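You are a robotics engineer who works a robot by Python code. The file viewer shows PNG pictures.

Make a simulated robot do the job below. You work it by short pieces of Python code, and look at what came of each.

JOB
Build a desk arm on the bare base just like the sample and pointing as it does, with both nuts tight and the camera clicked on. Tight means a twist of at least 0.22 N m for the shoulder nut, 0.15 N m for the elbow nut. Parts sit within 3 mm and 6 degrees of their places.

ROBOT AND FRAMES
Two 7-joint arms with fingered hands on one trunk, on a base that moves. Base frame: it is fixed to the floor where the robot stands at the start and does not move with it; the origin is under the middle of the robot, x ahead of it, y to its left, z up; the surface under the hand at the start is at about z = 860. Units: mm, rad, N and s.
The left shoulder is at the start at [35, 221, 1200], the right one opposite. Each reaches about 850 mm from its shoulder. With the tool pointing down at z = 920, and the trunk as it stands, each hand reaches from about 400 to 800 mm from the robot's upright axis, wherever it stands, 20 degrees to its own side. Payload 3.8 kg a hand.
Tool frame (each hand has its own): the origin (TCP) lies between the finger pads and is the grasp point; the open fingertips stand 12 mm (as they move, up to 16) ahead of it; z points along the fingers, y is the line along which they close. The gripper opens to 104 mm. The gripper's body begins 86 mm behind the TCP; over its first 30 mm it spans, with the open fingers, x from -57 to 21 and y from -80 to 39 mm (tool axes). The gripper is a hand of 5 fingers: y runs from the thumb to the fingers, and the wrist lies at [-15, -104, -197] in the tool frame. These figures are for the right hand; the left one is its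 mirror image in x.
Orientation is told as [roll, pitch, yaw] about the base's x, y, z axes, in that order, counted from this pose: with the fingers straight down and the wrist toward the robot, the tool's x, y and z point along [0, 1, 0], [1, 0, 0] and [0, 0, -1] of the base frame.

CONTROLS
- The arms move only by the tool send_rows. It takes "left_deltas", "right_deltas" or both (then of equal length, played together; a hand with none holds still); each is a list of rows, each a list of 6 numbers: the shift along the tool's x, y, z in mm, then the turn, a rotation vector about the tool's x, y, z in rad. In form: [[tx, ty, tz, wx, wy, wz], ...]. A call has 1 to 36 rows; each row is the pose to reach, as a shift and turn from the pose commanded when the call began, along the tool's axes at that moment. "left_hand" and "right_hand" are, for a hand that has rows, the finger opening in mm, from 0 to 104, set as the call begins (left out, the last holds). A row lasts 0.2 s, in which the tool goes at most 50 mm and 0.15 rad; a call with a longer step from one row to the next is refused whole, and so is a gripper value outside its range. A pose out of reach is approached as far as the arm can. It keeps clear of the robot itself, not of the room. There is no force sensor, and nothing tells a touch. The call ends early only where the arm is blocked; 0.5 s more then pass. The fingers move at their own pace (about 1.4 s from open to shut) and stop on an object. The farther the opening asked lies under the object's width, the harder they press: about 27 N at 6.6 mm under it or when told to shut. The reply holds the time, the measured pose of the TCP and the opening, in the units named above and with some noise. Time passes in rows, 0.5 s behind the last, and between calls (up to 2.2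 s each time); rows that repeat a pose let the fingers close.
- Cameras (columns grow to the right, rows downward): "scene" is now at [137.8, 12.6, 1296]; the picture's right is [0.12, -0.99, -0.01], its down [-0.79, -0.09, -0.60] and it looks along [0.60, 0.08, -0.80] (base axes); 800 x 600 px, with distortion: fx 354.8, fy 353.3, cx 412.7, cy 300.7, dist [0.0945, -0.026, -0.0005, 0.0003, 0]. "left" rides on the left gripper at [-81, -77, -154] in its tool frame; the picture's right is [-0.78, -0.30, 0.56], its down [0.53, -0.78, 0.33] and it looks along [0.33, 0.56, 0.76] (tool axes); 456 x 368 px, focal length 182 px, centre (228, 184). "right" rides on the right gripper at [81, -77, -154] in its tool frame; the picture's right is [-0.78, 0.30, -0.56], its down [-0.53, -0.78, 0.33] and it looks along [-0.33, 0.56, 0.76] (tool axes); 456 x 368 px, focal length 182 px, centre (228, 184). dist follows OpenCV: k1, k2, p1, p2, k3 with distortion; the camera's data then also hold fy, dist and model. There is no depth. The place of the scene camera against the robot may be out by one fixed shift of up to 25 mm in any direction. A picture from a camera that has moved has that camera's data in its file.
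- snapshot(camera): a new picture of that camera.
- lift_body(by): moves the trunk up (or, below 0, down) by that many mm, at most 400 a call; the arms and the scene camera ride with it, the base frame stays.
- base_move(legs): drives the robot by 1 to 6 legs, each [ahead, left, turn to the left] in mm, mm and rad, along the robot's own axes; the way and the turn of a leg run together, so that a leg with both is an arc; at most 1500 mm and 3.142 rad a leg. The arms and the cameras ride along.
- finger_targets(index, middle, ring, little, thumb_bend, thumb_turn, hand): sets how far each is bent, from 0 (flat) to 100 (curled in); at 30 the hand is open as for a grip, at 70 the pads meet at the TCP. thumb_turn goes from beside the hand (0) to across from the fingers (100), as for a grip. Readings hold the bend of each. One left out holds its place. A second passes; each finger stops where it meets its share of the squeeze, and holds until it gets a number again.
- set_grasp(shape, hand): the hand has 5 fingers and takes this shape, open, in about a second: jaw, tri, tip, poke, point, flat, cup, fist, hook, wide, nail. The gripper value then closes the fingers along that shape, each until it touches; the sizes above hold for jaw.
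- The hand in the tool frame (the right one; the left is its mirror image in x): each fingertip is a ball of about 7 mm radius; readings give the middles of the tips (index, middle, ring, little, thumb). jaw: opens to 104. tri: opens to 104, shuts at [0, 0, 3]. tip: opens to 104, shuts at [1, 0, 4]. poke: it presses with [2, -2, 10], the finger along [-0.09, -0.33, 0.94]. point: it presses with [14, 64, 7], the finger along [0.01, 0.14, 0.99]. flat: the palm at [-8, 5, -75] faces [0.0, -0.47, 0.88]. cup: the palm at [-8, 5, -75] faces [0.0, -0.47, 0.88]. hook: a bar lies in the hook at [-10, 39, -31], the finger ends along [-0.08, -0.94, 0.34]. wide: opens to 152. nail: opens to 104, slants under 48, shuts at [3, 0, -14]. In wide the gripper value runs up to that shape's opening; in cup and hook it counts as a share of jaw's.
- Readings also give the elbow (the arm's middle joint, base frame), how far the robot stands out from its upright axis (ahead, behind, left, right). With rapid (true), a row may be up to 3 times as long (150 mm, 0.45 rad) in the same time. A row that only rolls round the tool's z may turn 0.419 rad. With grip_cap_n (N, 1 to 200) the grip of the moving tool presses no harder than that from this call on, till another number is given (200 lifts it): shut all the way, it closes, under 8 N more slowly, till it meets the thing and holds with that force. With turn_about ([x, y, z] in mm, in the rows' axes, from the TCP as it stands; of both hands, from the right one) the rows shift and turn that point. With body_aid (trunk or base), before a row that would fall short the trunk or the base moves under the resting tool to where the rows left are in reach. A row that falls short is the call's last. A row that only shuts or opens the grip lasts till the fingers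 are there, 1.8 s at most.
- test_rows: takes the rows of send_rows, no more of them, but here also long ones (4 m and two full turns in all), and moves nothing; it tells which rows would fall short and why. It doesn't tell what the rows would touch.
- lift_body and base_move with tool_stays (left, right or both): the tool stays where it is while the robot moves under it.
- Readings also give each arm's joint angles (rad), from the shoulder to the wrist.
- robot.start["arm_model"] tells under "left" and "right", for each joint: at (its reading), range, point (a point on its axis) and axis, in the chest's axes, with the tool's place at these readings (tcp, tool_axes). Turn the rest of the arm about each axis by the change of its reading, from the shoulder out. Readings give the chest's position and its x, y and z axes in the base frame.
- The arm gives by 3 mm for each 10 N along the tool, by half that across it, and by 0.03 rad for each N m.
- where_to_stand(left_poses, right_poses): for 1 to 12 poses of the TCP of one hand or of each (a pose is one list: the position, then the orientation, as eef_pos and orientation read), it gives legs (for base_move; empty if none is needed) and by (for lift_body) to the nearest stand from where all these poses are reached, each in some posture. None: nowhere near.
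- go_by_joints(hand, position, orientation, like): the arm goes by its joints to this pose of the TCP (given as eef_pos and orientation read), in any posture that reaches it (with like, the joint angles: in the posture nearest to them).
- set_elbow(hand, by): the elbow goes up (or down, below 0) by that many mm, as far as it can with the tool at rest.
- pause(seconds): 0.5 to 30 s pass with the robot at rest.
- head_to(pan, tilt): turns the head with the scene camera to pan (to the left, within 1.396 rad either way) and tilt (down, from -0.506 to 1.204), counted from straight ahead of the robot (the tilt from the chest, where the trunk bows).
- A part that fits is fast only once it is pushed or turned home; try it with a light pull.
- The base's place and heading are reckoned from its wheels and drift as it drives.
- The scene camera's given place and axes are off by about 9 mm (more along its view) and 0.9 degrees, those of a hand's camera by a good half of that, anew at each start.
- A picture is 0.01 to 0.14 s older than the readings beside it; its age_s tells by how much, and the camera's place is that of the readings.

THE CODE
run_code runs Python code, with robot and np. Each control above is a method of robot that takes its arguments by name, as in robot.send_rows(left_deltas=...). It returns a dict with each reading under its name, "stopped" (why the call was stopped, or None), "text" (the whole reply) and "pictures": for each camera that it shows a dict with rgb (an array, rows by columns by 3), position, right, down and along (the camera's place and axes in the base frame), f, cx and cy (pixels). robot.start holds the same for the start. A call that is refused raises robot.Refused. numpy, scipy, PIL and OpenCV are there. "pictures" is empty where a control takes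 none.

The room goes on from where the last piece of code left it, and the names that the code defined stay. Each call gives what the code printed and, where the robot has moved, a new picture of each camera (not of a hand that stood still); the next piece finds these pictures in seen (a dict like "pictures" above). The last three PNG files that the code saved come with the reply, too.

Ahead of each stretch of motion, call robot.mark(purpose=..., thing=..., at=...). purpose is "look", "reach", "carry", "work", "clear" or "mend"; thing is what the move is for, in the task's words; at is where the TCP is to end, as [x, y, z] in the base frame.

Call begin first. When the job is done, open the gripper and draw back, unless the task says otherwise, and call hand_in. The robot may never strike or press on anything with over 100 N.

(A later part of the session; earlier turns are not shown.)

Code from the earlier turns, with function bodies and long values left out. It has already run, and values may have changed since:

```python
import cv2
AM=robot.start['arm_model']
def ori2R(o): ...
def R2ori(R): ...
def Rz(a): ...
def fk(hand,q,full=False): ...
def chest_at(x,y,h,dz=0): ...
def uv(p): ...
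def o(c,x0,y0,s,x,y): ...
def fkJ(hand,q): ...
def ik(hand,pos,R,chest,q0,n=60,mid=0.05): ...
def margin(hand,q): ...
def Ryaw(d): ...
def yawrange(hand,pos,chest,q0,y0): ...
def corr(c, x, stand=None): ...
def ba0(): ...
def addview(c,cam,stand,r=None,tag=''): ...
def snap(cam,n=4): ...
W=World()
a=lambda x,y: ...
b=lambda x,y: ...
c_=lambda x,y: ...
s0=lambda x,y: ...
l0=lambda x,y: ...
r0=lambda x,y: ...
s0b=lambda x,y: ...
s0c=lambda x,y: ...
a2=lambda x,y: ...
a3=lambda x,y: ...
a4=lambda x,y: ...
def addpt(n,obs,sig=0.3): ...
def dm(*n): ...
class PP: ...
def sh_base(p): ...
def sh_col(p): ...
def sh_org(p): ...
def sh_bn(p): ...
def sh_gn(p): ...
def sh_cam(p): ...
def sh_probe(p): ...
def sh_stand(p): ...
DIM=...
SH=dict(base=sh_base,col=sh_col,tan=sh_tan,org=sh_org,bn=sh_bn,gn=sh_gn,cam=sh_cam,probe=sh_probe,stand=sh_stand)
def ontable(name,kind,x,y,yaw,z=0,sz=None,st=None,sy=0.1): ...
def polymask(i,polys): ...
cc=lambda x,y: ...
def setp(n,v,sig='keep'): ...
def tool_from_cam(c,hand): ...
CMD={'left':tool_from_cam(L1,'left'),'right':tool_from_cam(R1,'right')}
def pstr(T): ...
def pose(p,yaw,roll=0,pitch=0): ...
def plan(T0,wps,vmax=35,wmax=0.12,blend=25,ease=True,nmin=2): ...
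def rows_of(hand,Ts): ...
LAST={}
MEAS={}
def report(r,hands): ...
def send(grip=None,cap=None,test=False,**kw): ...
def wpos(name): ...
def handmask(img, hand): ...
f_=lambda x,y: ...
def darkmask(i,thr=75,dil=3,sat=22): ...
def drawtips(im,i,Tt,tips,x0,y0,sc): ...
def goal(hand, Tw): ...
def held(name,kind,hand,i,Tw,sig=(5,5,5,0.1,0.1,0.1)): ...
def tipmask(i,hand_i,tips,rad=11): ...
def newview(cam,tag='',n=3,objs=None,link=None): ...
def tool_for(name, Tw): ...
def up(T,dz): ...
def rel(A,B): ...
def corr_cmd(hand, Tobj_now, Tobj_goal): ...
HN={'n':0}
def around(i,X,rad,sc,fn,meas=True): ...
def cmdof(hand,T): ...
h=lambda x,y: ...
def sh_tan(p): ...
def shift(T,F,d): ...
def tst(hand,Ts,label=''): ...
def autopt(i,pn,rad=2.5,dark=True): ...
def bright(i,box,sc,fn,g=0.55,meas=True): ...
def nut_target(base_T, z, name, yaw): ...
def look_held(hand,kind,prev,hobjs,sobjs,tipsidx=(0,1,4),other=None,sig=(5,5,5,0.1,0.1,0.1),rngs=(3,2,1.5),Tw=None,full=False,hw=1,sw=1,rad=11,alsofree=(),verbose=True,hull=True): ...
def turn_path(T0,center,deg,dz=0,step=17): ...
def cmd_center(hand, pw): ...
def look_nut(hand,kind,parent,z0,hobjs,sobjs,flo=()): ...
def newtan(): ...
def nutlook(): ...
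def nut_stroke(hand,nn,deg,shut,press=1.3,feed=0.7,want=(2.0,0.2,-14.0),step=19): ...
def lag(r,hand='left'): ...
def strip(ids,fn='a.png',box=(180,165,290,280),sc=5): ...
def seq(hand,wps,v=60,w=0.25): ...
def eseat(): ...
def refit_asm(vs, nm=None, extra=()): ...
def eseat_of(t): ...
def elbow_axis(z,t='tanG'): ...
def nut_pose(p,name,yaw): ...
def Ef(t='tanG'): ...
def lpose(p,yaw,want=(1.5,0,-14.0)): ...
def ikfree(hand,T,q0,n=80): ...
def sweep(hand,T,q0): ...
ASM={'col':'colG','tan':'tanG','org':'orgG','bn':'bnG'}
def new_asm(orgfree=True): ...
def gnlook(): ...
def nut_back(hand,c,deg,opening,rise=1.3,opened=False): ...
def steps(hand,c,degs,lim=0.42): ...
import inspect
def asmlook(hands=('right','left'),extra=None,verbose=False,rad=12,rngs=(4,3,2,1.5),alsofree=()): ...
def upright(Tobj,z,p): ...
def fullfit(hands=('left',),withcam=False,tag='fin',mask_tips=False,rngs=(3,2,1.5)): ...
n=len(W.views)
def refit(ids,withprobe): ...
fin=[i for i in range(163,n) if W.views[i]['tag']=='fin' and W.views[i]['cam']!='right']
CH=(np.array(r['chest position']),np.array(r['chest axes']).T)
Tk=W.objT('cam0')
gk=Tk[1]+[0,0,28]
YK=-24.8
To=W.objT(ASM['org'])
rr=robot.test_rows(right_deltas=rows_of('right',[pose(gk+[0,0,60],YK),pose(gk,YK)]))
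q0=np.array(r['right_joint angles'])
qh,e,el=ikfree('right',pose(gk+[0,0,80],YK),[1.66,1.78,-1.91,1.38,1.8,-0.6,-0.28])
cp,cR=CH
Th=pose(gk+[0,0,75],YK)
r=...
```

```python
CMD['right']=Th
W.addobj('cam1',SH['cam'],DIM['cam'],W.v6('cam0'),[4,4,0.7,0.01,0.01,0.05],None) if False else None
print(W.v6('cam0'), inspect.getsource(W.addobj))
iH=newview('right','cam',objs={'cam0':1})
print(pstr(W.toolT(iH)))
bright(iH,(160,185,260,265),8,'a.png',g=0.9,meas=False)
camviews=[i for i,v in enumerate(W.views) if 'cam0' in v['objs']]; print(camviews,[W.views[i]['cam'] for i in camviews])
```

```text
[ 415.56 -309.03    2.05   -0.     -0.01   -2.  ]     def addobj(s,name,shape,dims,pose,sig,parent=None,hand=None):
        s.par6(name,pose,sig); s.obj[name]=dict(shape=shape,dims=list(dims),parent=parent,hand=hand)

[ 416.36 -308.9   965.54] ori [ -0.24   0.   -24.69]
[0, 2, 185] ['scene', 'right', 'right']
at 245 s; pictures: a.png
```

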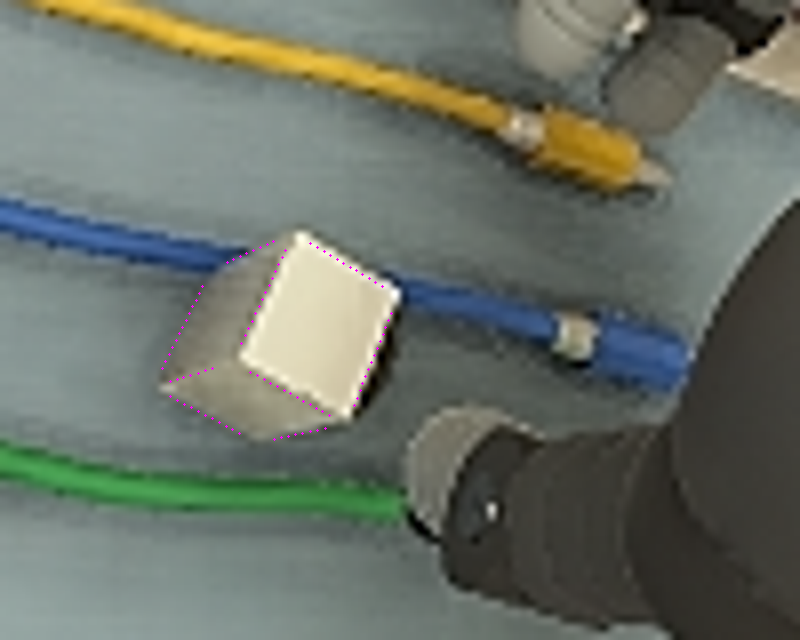

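```python
W.addobj('cam1',SH['cam'],DIM['cam'],W.v6('cam0'),[3,3,0.8,0.006,0.006,0.05],W.obj['cam0']['parent'])
W.views[iH]['objs']={'cam1':1}
W.fit([iH],rngs=(3,2,1.5),solveviews=[iH],free=lambda n:n.startswith(W.views[iH]['g']+'.') or n.startswith('cam1.'),verbose=True); W.show('cam1.',W.views[iH]['g']+'.')
MEAS['right']=W.toolT(iH); Tk=W.objT('cam1'); T=MEAS['right']
yk=np.degrees(np.arctan2(Tk[0][1,0],Tk[0][0,0])); print('lens heading',yk, pstr(T))
YK=yk+90
pc=Tk[1]+[0,0,25.0]
Tg=(Ryaw(YK),pc-Ryaw(YK)@np.array([0.3,0,0]))
off=0.6*(MEAS['right'][1]-CMD['right'][1]); Tc=(Tg[0],Tg[1]-off); print(pstr(Tc))
r=send(right=plan(CMD['right'],[Tc],vmax=25),grip={'right':42})
print(r['right_fingertips'])
iH2=newview('right','cam',objs={'cam1':1})
tips=[r['right_fingertips'][k] for k in (0,1,4)]
W.views[iH2]['mask']|=tipmask(iH2,iH2,tips,7)
W.fit([iH,iH2],rngs=(3,2,1.5),solveviews=[iH,iH2],free=lambda n:n.startswith(W.views[iH2]['g']+'.') or n.startswith(W.views[iH]['g']+'.') or n.startswith('cam1.'),verbose=True); W.show('cam1.',W.views[iH2]['g']+'.')
MEAS['right']=W.toolT(iH2); T=MEAS['right']; Tk=W.objT('cam1'); print('cam in hand',rel(mul(T,(W.RDT,np.zeros(3))),Tk), 'tool',T[0].T@(Tk[1]+Tk[0][:,2]*21-T[1]))
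bright(iH2,(170,165,280,275),7,'a.png',g=0.8)
```

```text
185:cam1 68/0.15
cam1. x=416.07(0.78) y=-309.72(0.88) z=2.03(0.75) a=-0.20(0.32) b=-0.53(0.31) c=-114.76(1.11)
v185. x=-0.02(0.58) y=0.01(0.59) z=-0.03(0.59) a=0.01(0.10) b=-0.00(0.10) c=0.01(0.10)
lens heading -114.76279666600668 [ 416.36 -308.87  965.55] ori [ -0.23  -0.01 -24.69]
[ 415.45 -310.09  885.42] ori [  0.     0.   -24.76]
t 246.0 right cam-pose [ 414.47 -310.33  884.78] ori [ -0.35   0.08 -24.62] | meas-cmd [-0.98 -0.23 -0.63] [-0.28  0.22  0.15] | read [414.9, -310.4, 884.5] w 40.3 stopped None
[[8.5, 27.1, 4.2], [-9.3, 28.1, 4.3], [-24.7, -7.4, -55.0], [-35.7, -8.3, -61.3], [0.6, -29.6, 3.0]]
185:cam1 68/0.14 186:cam1 96/0.17
cam1. x=415.23(0.54) y=-309.89(0.65) z=1.55(0.62) a=-0.24(0.30) b=-0.26(0.26) c=-113.78(0.61)
v186. x=0.17(0.47) y=-0.57(0.49) z=-0.09(0.55) a=0.07(0.10) b=0.02(0.10) c=0.02(0.10)
cam in hand d [ -0.16   0.58 -24.48] rot [  0.44  -0.11 -89.19] tool [ 0.5  -0.29  3.48]
at 246 s; pictures: scene, right, a.png
```

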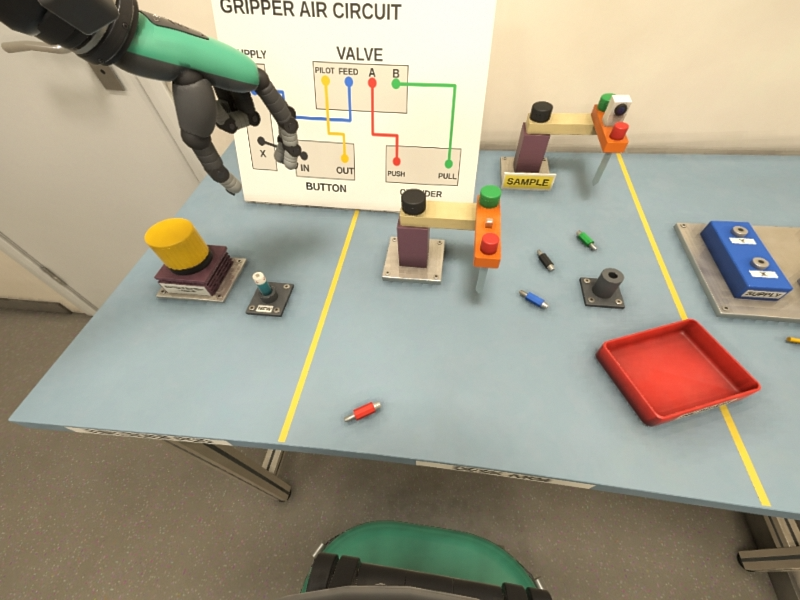

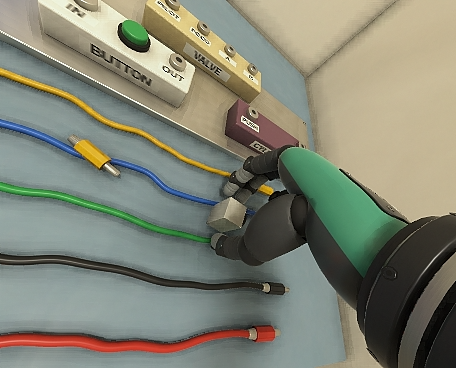

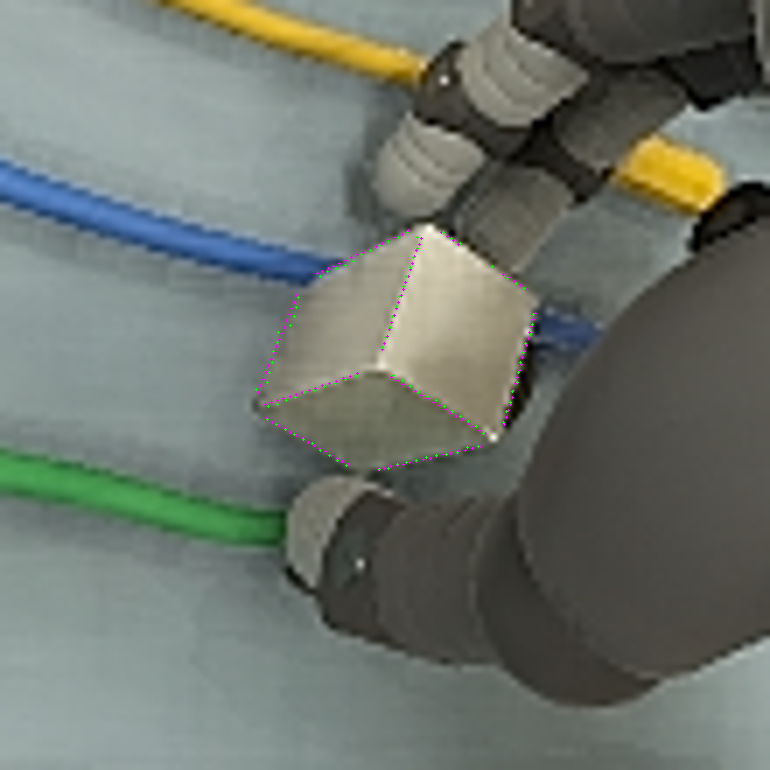

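```python
T0=CMD['right']
r=send(right=[T0]*5,grip={'right':11},cap=200); print(r['right_fingertips'],r['right_bend'])
def camlook_hand(prev,sig=(3,3,3,0.08,0.08,0.08)):
    r=LAST['r']; iH=newview('right','cam',objs={})
    HN['n']+=1; name='camH_%d'%HN['n']; held(name,'cam','right',iH,W.objT(prev,iH),sig)
    tips=[r['right_fingertips'][k] for k in (0,1,4)]
    body=[(226,160),(171,142),(126,155),(56,205),(0,212),(0,368),(91,368),(101,305),(153,245),(190,275),(215,265),(214,240),(194,212),(180,200),(190,185)]
    polymask(iH,[[(456-x,y) for x,y in body]])
    W.views[iH]['mask']|=tipmask(iH,iH,[tips[2]],7); W.views[iH]['objs'][name]=1
    W.fit([iH],rngs=(3,2,1.5),solveviews=[iH],free=lambda n:n.startswith(name+'.'),verbose=True); W.show(name+'.')
    return name,iH
kh,iH=camlook_hand('cam1')
bright(iH,(170,165,280,275),7,'a.png',g=0.8)
```

```text
t 247.9 right cam-pose [ 414.61 -310.31  885.05] ori [ -0.36   0.05 -24.64] | meas-cmd [-0.84 -0.21 -0.37] [-0.3   0.19  0.13] | read [415.1, -310.4, 884.7] w 18.8 stopped None
[[8.9, 18.9, 2.9], [-9.2, 16.4, 3.8], [-24.6, -5.2, -63.7], [-36.4, -7.7, -68.8], [-0.4, -15.1, 1.8]] [62.0, 63.0, 100.0, 100.0, 63.0, 100.0]
187:camH_76 87/0.17
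camH_76. x=0.05(0.59) y=-0.82(0.56) z=-23.95(0.95) a=-1.69(0.62) b=1.65(0.62) c=-92.08(0.75)
at 248 s; pictures: scene, right, a.png
```

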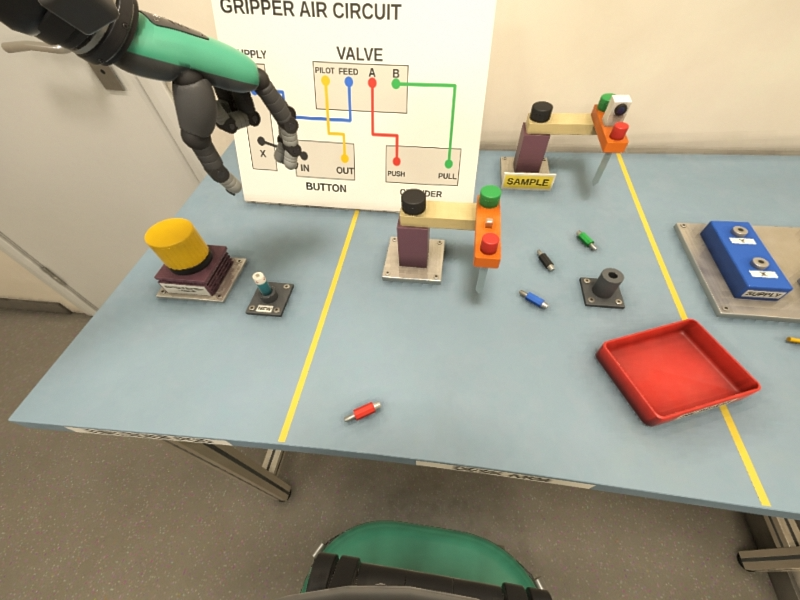

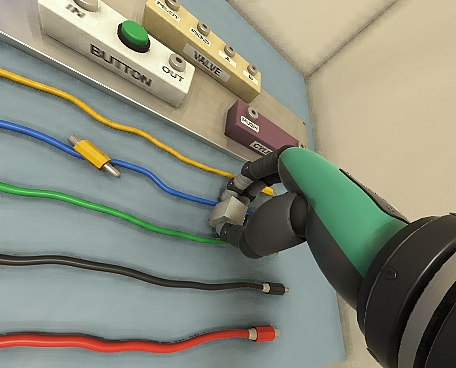

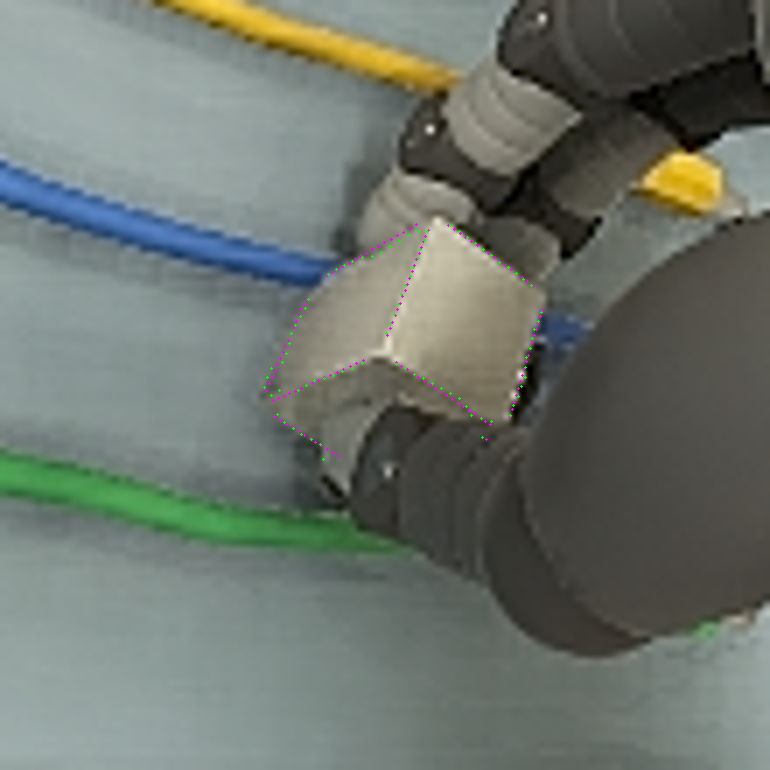

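```python
To=W.objT(ASM['org']); 
def camgoal(To,dz): return mul(To,(np.eye(3),np.array([W.p['d_opX'],0,W.p['d_oH']+dz])))
Thov=tool_for(kh,camgoal(To,9+7)); Thov=(Thov[0],Thov[1]-np.array([0.8,0.8,0.])); print(pstr(Thov))
T0=CMD['right']
wps=[up(T0,70),pose([470,-150,1030],-45),pose([590,150,1058],-85),(Thov[0],Thov[1]+[-4,-22,22]),Thov]
P=[up(T0,5),up(T0,16)]; P+=plan(P[-1],wps,vmax=44,wmax=0.13,blend=35); print(len(P))
rr=robot.test_rows(right_deltas=rows_of('right',P)); print(rr['text'])
```

```text
[ 636.96  296.31 1022.67] ori [  1.57  -2.04 -99.11]
20
every row is in reach
right fingertips at the last pose, as now bent (base frame): [[642.0, 277.0, 1021.0], [624.0, 281.0, 1020.0], [612.0, 309.0, 1086.0], [601.0, 312.0, 1090.0], [639.0, 311.0, 1020.0]]
at 248 s; pictures: scene
```

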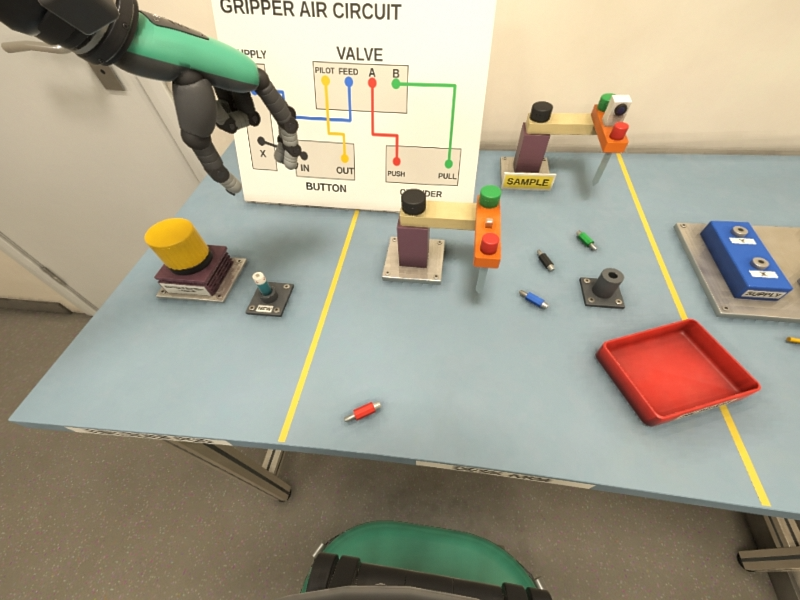

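```python
rr=robot.test_rows(right_deltas=rows_of('right',P+[up(Thov,-12),up(Thov,-26)])); print(rr['text'].split('\n')[0])
robot.mark(purpose='carry',thing='camera',at=list(np.round(Thov[1]-[0,0,16])))
r=send(right=P); print(r['right_fingertips'],r['right_joint angles'])
def asm_all():
    ob,flo=new_asm(); k=HN['n']
    g='gnA%d'%k; W.addobj(g,SH['gn'],DIM['gn'],[W.p['d_aL'],0.1,34.4,0,0,0],[None]*6,ASM['tan'])
    p='prA%d'%k; W.addobj(p,SH['probe'],DIM['probe'],[W.p['d_oL'],0,16.03,0,0,0],[None]*6,ASM['org'])
    ob[g]=1; ob[p]=1; return ob,flo
def camlook(prev,sig=(2,2,2,0.04,0.04,0.04),rngs=(4,3,2,1.5),verbose=True,Tw=None):
    ob,flo=asm_all()
    nm,vs=look_held('right','cam',prev,ob,dict(ob,stand=1),other=ob,hull=False,rad=8,sig=sig,alsofree=flo,rngs=rngs,verbose=verbose,Tw=Tw)
    Tobj=W.objT(nm,vs[0]); To=W.objT(ASM['org'])
    print('camera on seat:',rel(camgoal(To,0),Tobj),'| tool',pstr(MEAS['right']),'meas-cmd',(MEAS['right'][1]-CMD['right'][1]).round(2))
    return nm,vs,Tobj,To
kh,vs,Tobj,To=camlook(kh)
bright(vs[0],(160,165,280,285),7,'a.png',g=0.8); around(vs[1],Tobj[1]+[0,0,5],40,10,'b.png'); around(vs[2],Tobj[1]+[0,0,5],40,10,'c.png')
```

```text
every row is in reach
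t 252.4 right cam-pose [ 637.27  298.06 1020.74] ori [  1.43  -2.23 -99.02] | meas-cmd [ 0.31  1.74 -1.93] [-0.17  0.17  0.08] | read [637.5, 297.1, 1020.1] w 19.0 stopped None
[[8.0, 17.4, 2.9], [-9.4, 16.4, 3.4], [-24.4, -4.2, -65.9], [-37.4, -5.7, -71.4], [-0.2, -14.1, 2.3]] [2.014, 0.047, -1.976, 1.363, 1.712, -1.909, 2.714]
188:base 197/0.14 188:colA77 99/0.20 188:tanA77 83/0.11 188:orgA77 127/0.13 188:bnA77 71/0.15 188:gnA77 63/0.18 188:prA77 14/0.11 188:camH_78 62/0.13 189:base 112/0.18 189:colA77 75/0.09 189:tanA77 140/0.22 189:orgA77 61/0.12 189:bnA77 63/0.12 189:gnA77 11/0.67 189:prA77 73/0.16 189:stand 126/0.13 189:camH_78 40/0.27 190:base 48/0.11 190:colA77 82/0.14 190:tanA77 125/0.09 190:orgA77 149/0.18 190:bnA77 52/0.14 190:gnA77 43/0.10 190:prA77 74/0.14 190:camH_78 50/0.26
camH_78. x=0.12(0.22) y=-0.60(0.19) z=-25.29(0.22) a=0.64(0.39) b=2.07(0.50) c=-91.03(0.59)
v188. x=0.02(0.32) y=-0.68(0.28) z=-0.24(0.23) a=-0.07(0.06) b=0.12(0.06) c=0.02(0.06)
v189. x=-0.09(0.30) y=0.07(0.31) z=0.03(0.25) a=0.01(0.03) b=0.01(0.03) c=0.00(0.03)
v190. x=0.08(0.42) y=-0.62(0.41) z=-0.87(0.37) a=0.11(0.06) b=0.07(0.06) c=-0.05(0.06)
colA77. x=0.20(0.11) y=0.31(0.12) z=10.53(0.13) a=0.23(0.08) b=0.08(0.08) c=0.84(0.08)
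orgA77. x=100.06(0.15) y=0.06(0.15) z=18.53(0.28) a=-0.34(0.18) b=-0.38(0.23) c=-91.10(0.13)
camera on seat: d [ 0.52 -0.66 13.55] rot [0.41 1.89 1.1 ] | tool [ 637.25  297.78 1021.34] ori [  1.34  -2.24 -99.12] meas-cmd [ 0.28  1.47 -1.33]
b.png (450, 173, 530, 253) 10
c.png (278, 22, 358, 102) 10
at 252 s; pictures: scene, right, a.png, b.png, c.png
```

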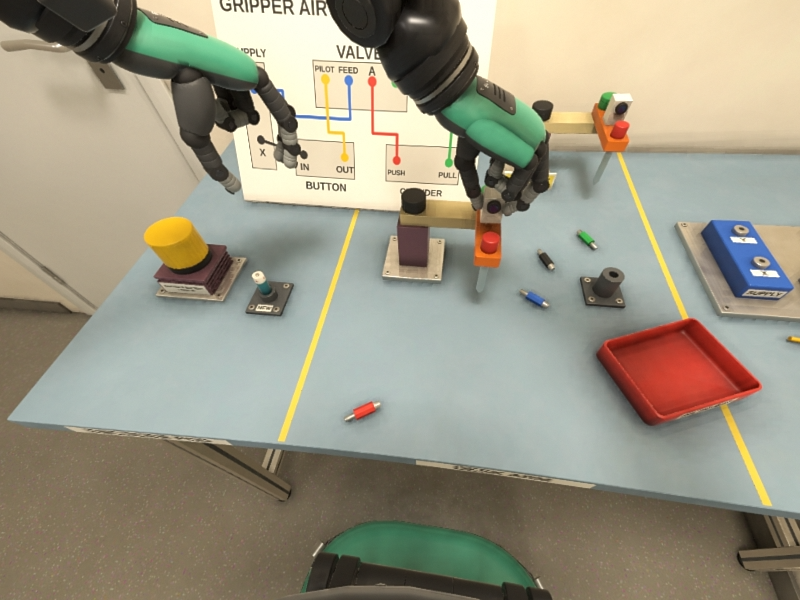

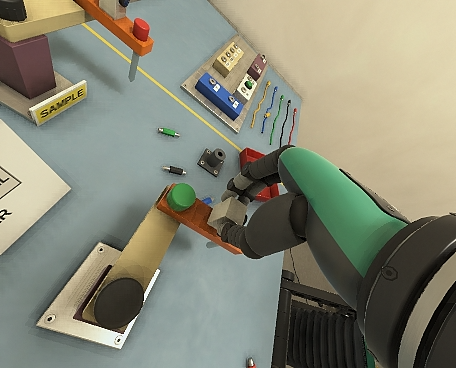

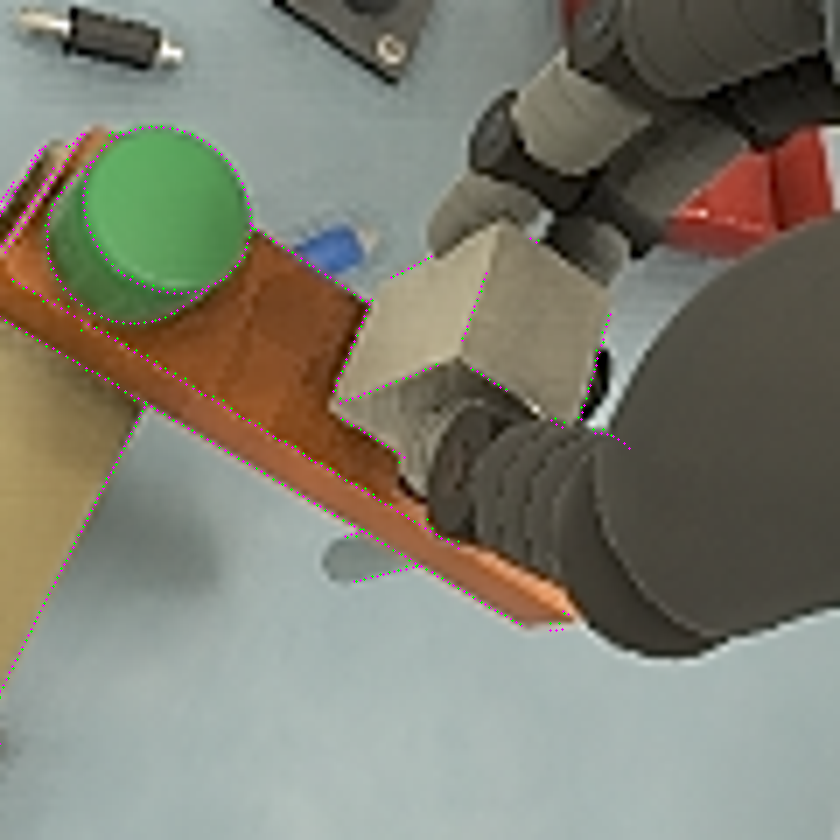

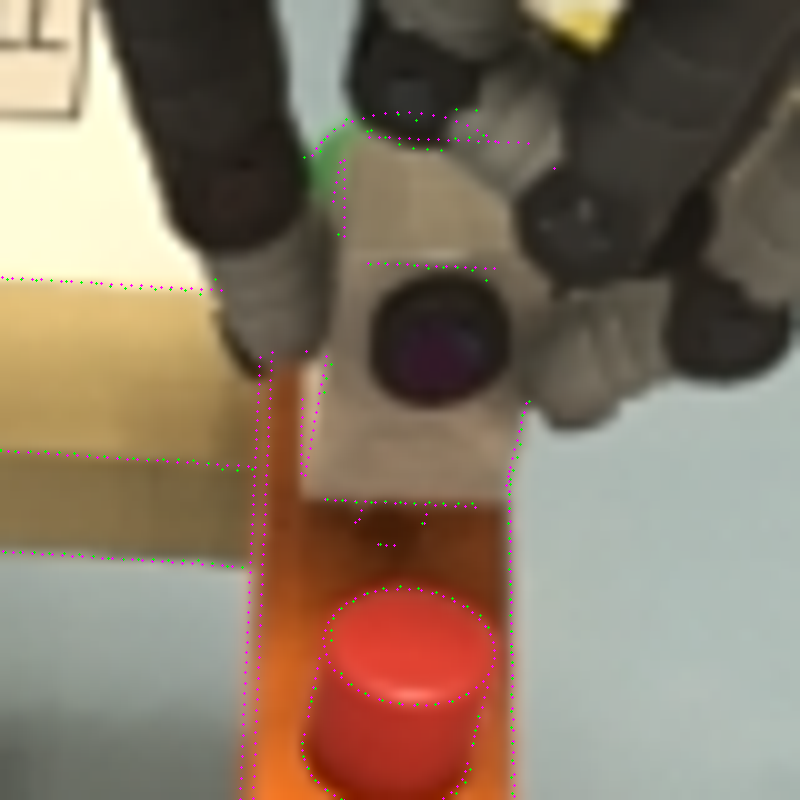

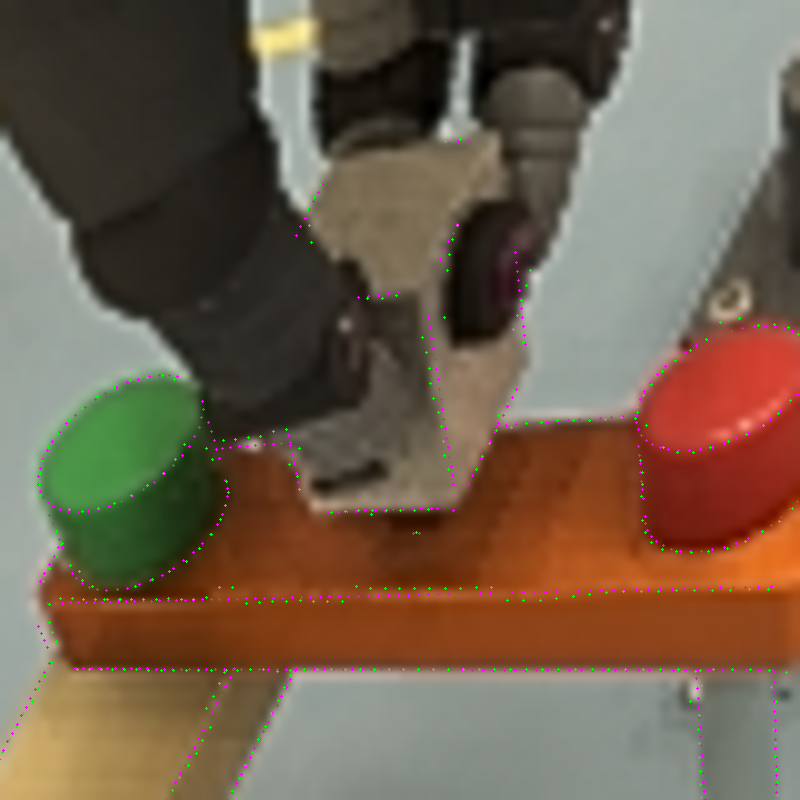

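```python
Tc=corr_cmd('right',Tobj,camgoal(To,11.5)); print(pstr(Tc))
ex,ey=To[0][:,0],To[0][:,1]
P=[Tc,up(Tc,-1.2)]
for k,dz in enumerate((2.2,2.9,3.6,4.3,5.0)):
    a=k*np.pi*0.5; P.append((Tc[0],Tc[1]+0.5*(np.cos(a)*ex+np.sin(a)*ey)+[0,0,-dz]))
P+=[up(Tc,-6),up(Tc,-7)]
r=send(right=P); print(r['right_fingertips'],r['right_joint angles'])
kh,vs,Tobj,To=camlook(kh,verbose=False)
around(vs[1],Tobj[1]+[0,0,5],40,10,'b.png'); around(vs[2],Tobj[1]+[0,0,5],40,10,'c.png')
```

```text
[ 638.15  295.22 1020.61] ori [  -0.31   -1.58 -100.14]
t 254.5 right cam-pose [ 639.02  296.58 1014.34] ori [ -0.09  -1.24 -99.9 ] | meas-cmd [0.87 1.37 0.73] [ 0.29 -0.27  0.25] | read [638.6, 296.7, 1013.5] w 18.9 stopped None
[[8.0, 17.4, 2.9], [-9.4, 16.4, 3.4], [-24.4, -4.2, -65.9], [-37.4, -5.7, -71.4], [-1.5, -16.3, 1.7]] [1.991, 0.052, -1.972, 1.337, 1.721, -1.908, 2.7]
camH_80. x=-0.24(0.22) y=-0.61(0.18) z=-25.09(0.21) a=0.75(0.39) b=2.46(0.44) c=-91.51(0.59)
v191. x=-0.11(0.31) y=-0.19(0.27) z=0.77(0.22) a=-0.05(0.06) b=0.19(0.06) c=0.02(0.06)
v192. x=-0.08(0.31) y=0.11(0.31) z=0.06(0.25) a=0.00(0.03) b=0.00(0.03) c=0.00(0.03)
v193. x=0.03(0.42) y=-0.65(0.41) z=-1.01(0.37) a=0.11(0.06) b=0.09(0.06) c=-0.06(0.06)
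colA79. x=0.21(0.11) y=0.34(0.12) z=10.58(0.13) a=0.35(0.07) b=0.01(0.08) c=0.83(0.08)
orgA79. x=100.08(0.15) y=0.11(0.14) z=18.53(0.28) a=-0.36(0.17) b=-0.19(0.23) c=-91.03(0.13)
camera on seat: d [-0.19 -0.35  6.69] rot [-0.55  0.36 -0.38] | tool [ 638.31  296.13 1014.08] ori [  -0.24   -1.31 -100.01] meas-cmd [0.16 0.91 0.47]
b.png (450, 177, 530, 257) 10
c.png (279, 26, 359, 106) 10
at 255 s; pictures: scene, right, b.png, c.png
```

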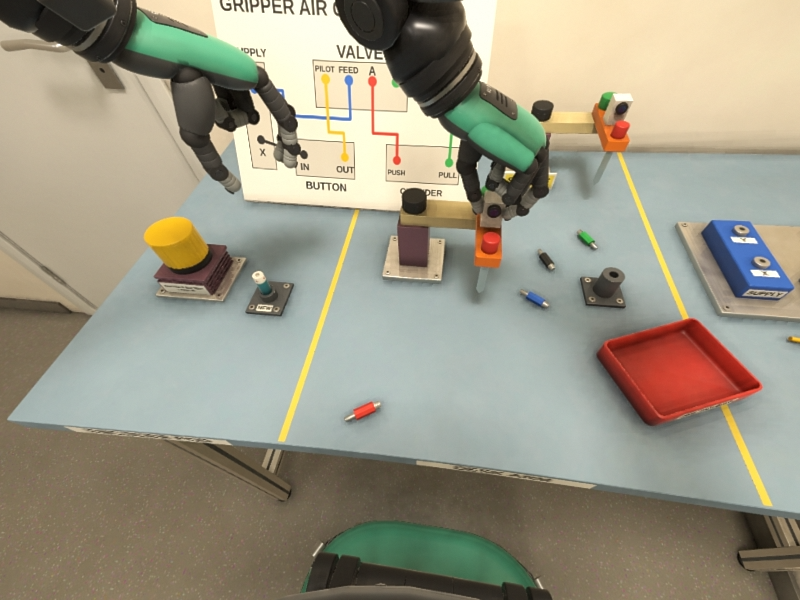

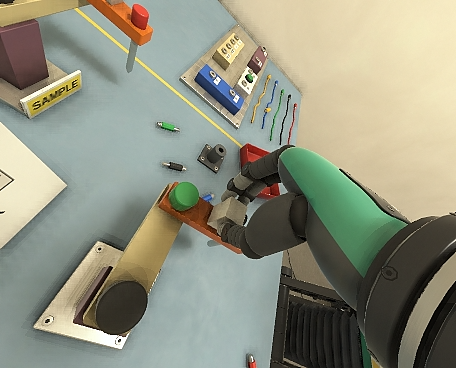

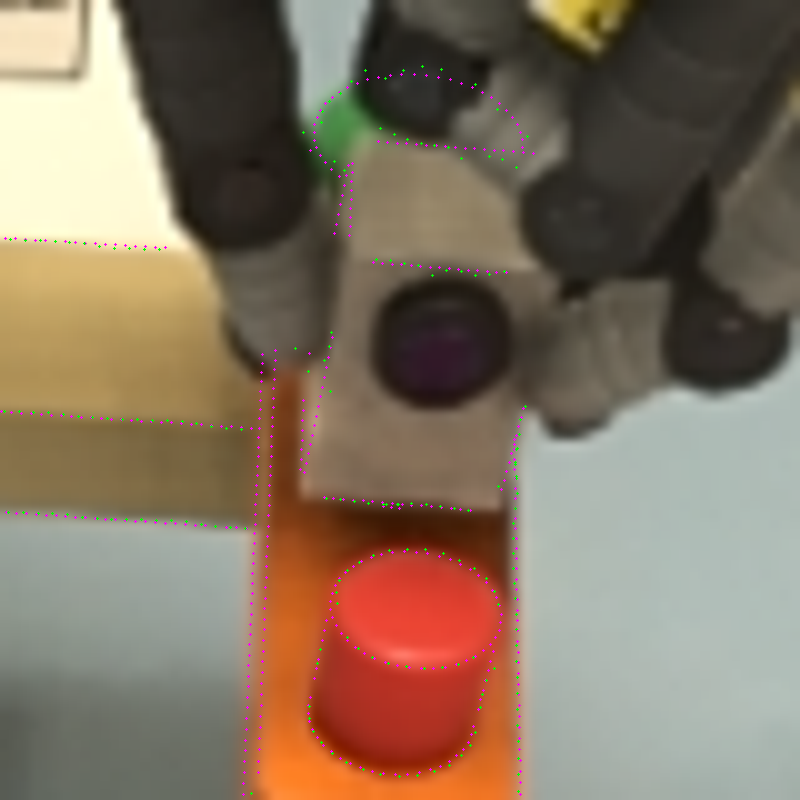

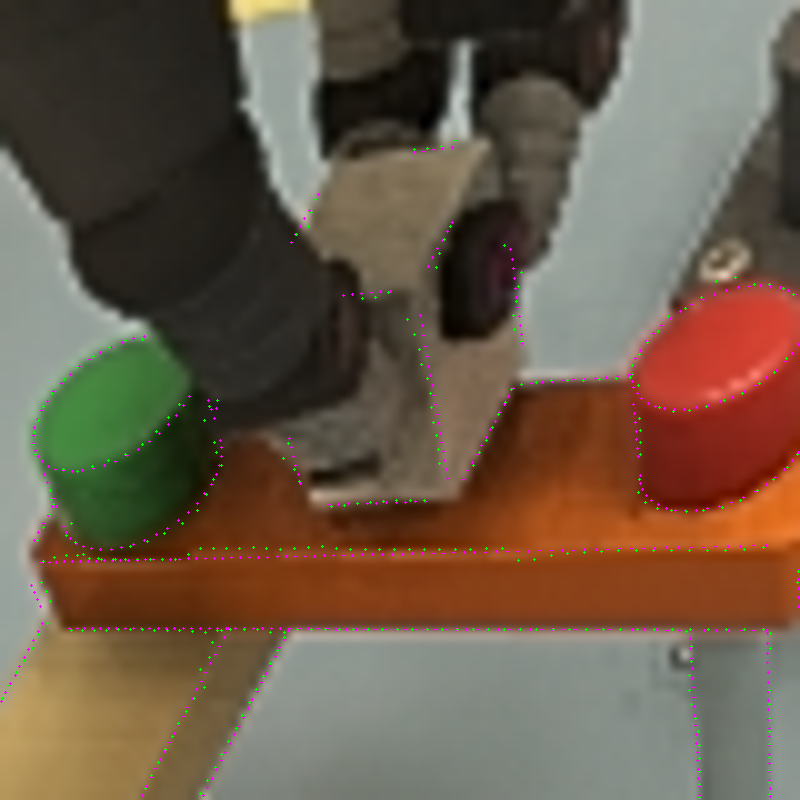

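```python
robot.mark(purpose='work',thing='camera',at=list(np.round(CMD['right'][1]-[0,0,5.4])))
T0=CMD['right']; Tc=corr_cmd('right',Tobj,(Tobj[0],camgoal(To,6.69)[1])); Tc=(T0[0],0.6*Tc[1]+0.4*T0[1])
P=[up(Tc,-a) for a in (1.2,2.6,4,5.4,7,8.5,10)]
r=send(right=P); print(r['right_fingertips'],r['right_joint angles'])
kh,vs,Tobj,To=camlook(kh,verbose=False)
around(vs[1],Tobj[1]+[0,0,5],40,10,'b.png'); around(vs[2],Tobj[1]+[0,0,5],40,10,'c.png')
```

```text
t 256.1 right cam-pose [ 638.18  295.95 1006.84] ori [  -0.04   -1.3  -100.04] | meas-cmd [0.18 0.91 3.24] [ 0.23 -0.32  0.11] | read [638.0, 295.6, 1007.3] w 19.0 stopped None
[[8.0, 17.4, 2.9], [-10.0, 17.0, 3.1], [-24.4, -4.2, -65.9], [-37.4, -5.7, -71.4], [-1.5, -16.3, 1.7]] [1.979, 0.052, -1.977, 1.339, 1.714, -1.901, 2.707]
camH_82. x=-0.13(0.22) y=-0.39(0.20) z=-24.84(0.22) a=1.37(0.41) b=2.57(0.44) c=-91.14(0.65)
v194. x=0.12(0.31) y=-0.24(0.27) z=-0.42(0.22) a=-0.09(0.06) b=0.11(0.06) c=-0.03(0.06)
v195. x=0.04(0.31) y=0.09(0.31) z=0.13(0.25) a=0.00(0.03) b=0.00(0.03) c=-0.00(0.03)
v196. x=-0.32(0.42) y=0.02(0.41) z=-0.53(0.37) a=0.01(0.06) b=0.02(0.06) c=-0.05(0.07)
colA81. x=0.21(0.11) y=0.34(0.12) z=10.59(0.13) a=0.51(0.07) b=-0.05(0.08) c=0.82(0.08)
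orgA81. x=100.05(0.15) y=0.15(0.14) z=18.43(0.28) a=-0.37(0.17) b=-0.05(0.23) c=-91.05(0.14)
camera on seat: d [-0.16 -0.44  0.71] rot [-0.41  1.01 -0.07] | tool [ 637.96  296.15 1007.47] ori [  -0.17   -1.28 -100.1 ] meas-cmd [-0.04  1.11  3.86]
b.png (449, 181, 529, 261) 10
c.png (279, 29, 359, 109) 10
at 256 s; pictures: scene, right, b.png, c.png
```

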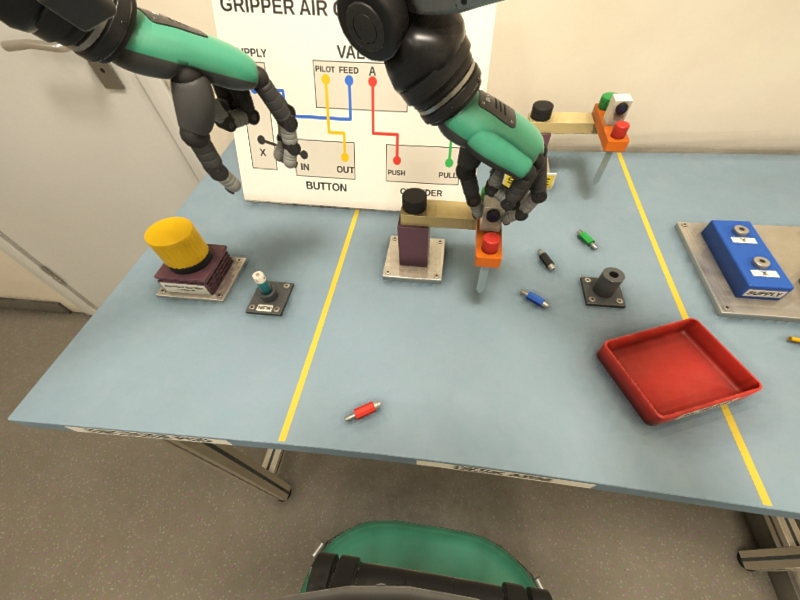

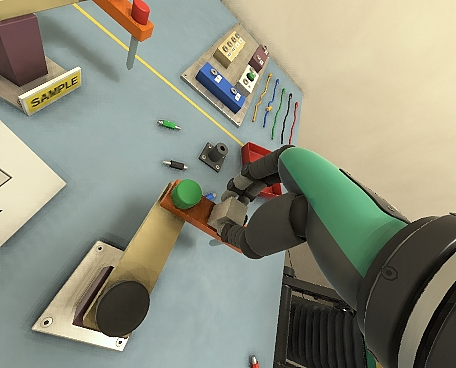

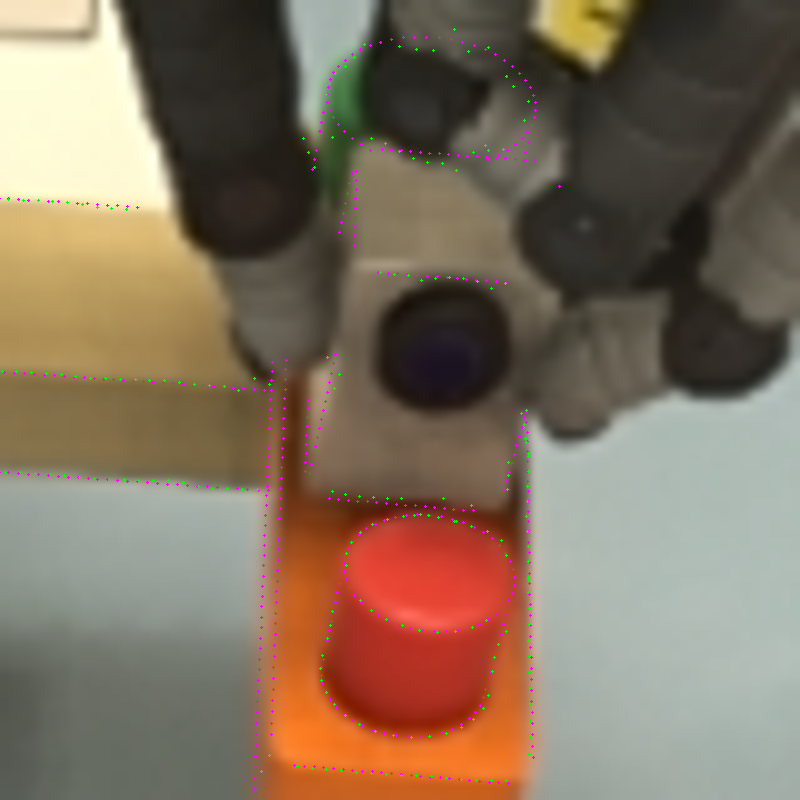

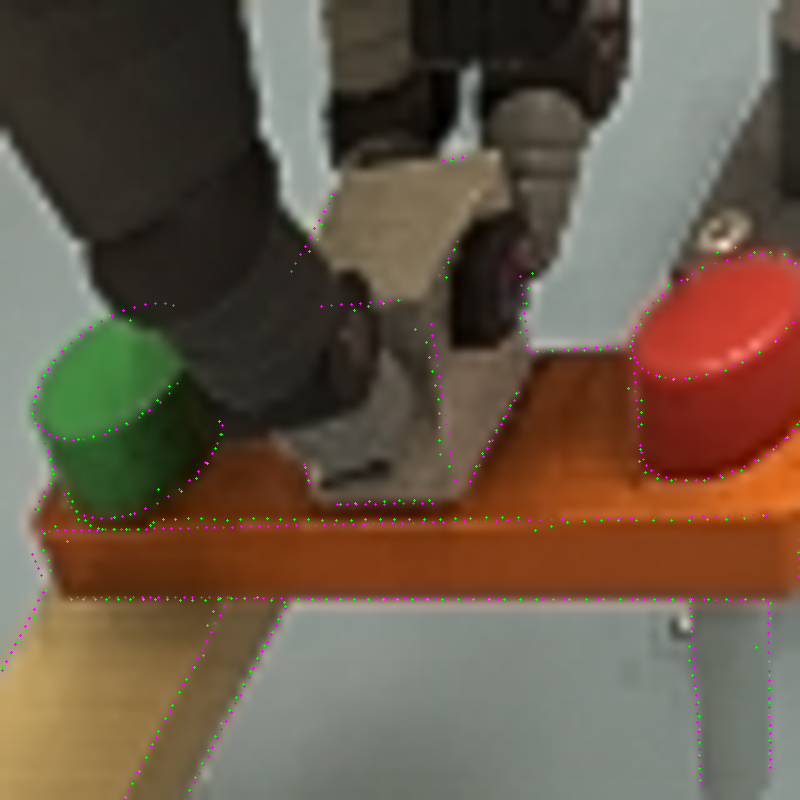

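```python
T0=CMD['right']; print(pstr(T0))
r=send(right=[up(T0,-2),up(T0,-4.2),up(T0,-4.4)]); print(r['right_fingertips'])
kh,vs,Tobj,To=camlook(kh,verbose=False)
```

```text
[ 638.    295.04 1003.61] ori [  -0.31   -1.58 -100.14]
t 256.9 right cam-pose [ 637.68  296.16 1006.81] ori [  -0.17   -1.56 -100.24] | meas-cmd [-0.32  1.12  7.6 ] [-0.01 -0.14 -0.09] | read [638.0, 295.7, 1006.8] w 19.0 stopped None
[[8.0, 17.4, 2.9], [-10.0, 17.0, 3.1], [-24.4, -4.2, -65.9], [-37.4, -5.7, -71.4], [-0.4, -14.8, 1.1]]
camH_84. x=-0.34(0.23) y=-0.28(0.20) z=-24.22(0.23) a=1.86(0.43) b=2.95(0.46) c=-91.11(0.67)
v197. x=-0.40(0.31) y=-0.10(0.27) z=0.17(0.22) a=0.00(0.06) b=0.15(0.06) c=-0.03(0.06)
v198. x=0.04(0.31) y=0.06(0.31) z=-0.01(0.25) a=0.00(0.03) b=-0.00(0.03) c=-0.00(0.03)
v199. x=0.03(0.42) y=0.34(0.41) z=-0.29(0.36) a=-0.03(0.06) b=0.01(0.06) c=0.07(0.06)
colA83. x=0.21(0.11) y=0.31(0.12) z=10.66(0.13) a=0.63(0.07) b=-0.19(0.08) c=0.74(0.07)
orgA83. x=100.06(0.15) y=0.18(0.12) z=18.45(0.27) a=-0.33(0.17) b=-0.08(0.23) c=-90.97(0.13)
camera on seat: d [-0.27 -0.57  0.92] rot [-0.34  1.19 -0.19] | tool [ 637.57  295.98 1006.77] ori [  -0.3    -1.63 -100.26] meas-cmd [-0.43  0.94  7.56]
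at 257 s; pictures: scene
```

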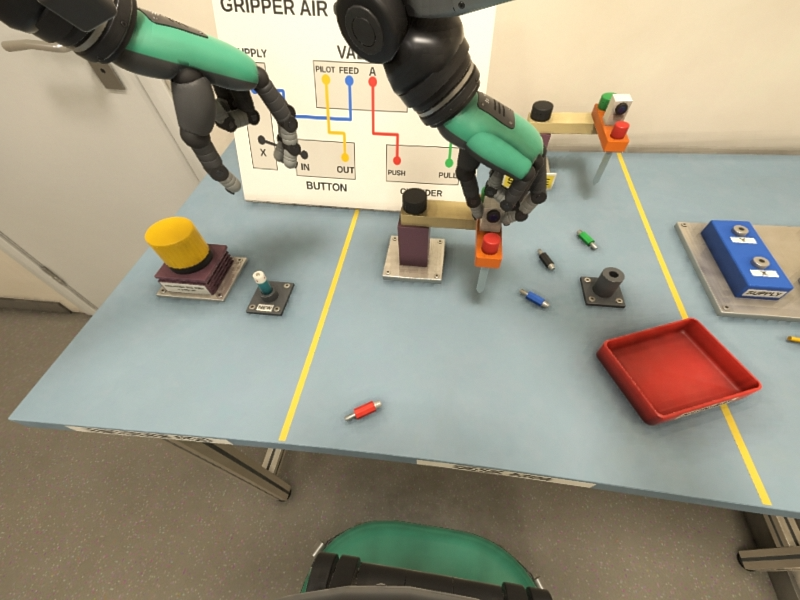

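```python
T0=CMD['right']
r=send(right=[up(T0,4),up(T0,8),up(T0,10.6),up(T0,12.4)]); print(r['right_fingertips'],pstr(CMD['right']))
kh,vs,Tobj,To=camlook(kh,verbose=False); print(pstr(To))
around(vs[1],Tobj[1]+[0,0,5],40,10,'b.png',meas=None); around(vs[2],Tobj[1]+[0,0,5],40,10,'c.png',meas=None)
```

```text
t 258.0 right cam-pose [ 638.07  297.3  1010.38] ori [  -0.56   -1.36 -100.13] | meas-cmd [ 0.07  2.27 -1.23] [0.26 0.21 0.  ] | read [639.0, 296.0, 1009.2] w 18.7 stopped None
[[8.0, 17.4, 2.9], [-10.5, 17.1, 4.4], [-24.4, -4.2, -65.9], [-37.4, -5.7, -71.4], [-0.7, -16.3, 3.1]] [ 638.    295.04 1011.61] ori [  -0.31   -1.58 -100.14]
camH_86. x=-0.49(0.22) y=-0.18(0.20) z=-25.34(0.23) a=1.74(0.42) b=1.94(0.46) c=-91.54(0.60)
v200. x=-0.96(0.31) y=-0.30(0.27) z=0.53(0.22) a=0.05(0.06) b=0.13(0.06) c=-0.01(0.06)
v201. x=-0.04(0.31) y=0.20(0.31) z=0.11(0.25) a=0.01(0.03) b=0.01(0.03) c=-0.00(0.03)
v202. x=0.12(0.42) y=-0.44(0.41) z=-0.37(0.37) a=0.04(0.06) b=0.08(0.06) c=-0.05(0.07)
colA85. x=0.11(0.11) y=0.12(0.12) z=10.84(0.13) a=0.01(0.07) b=0.15(0.08) c=0.78(0.07)
orgA85. x=100.07(0.15) y=0.19(0.14) z=18.77(0.29) a=-0.34(0.18) b=-0.12(0.23) c=-91.03(0.14)
camera on seat: d [-0.28 -0.59  0.98] rot [-0.16  1.07 -0.5 ] | tool [ 638.44  296.71 1009.82] ori [  -0.65   -1.46 -100.14] meas-cmd [ 0.44  1.68 -1.79]
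[683.71 287.1  968.08] ori [-179.99    0.34 -101.17]
b.png (449, 180, 529, 260) 10
c.png (279, 29, 359, 109) 10
at 258 s; pictures: scene, right, b.png, c.png
```

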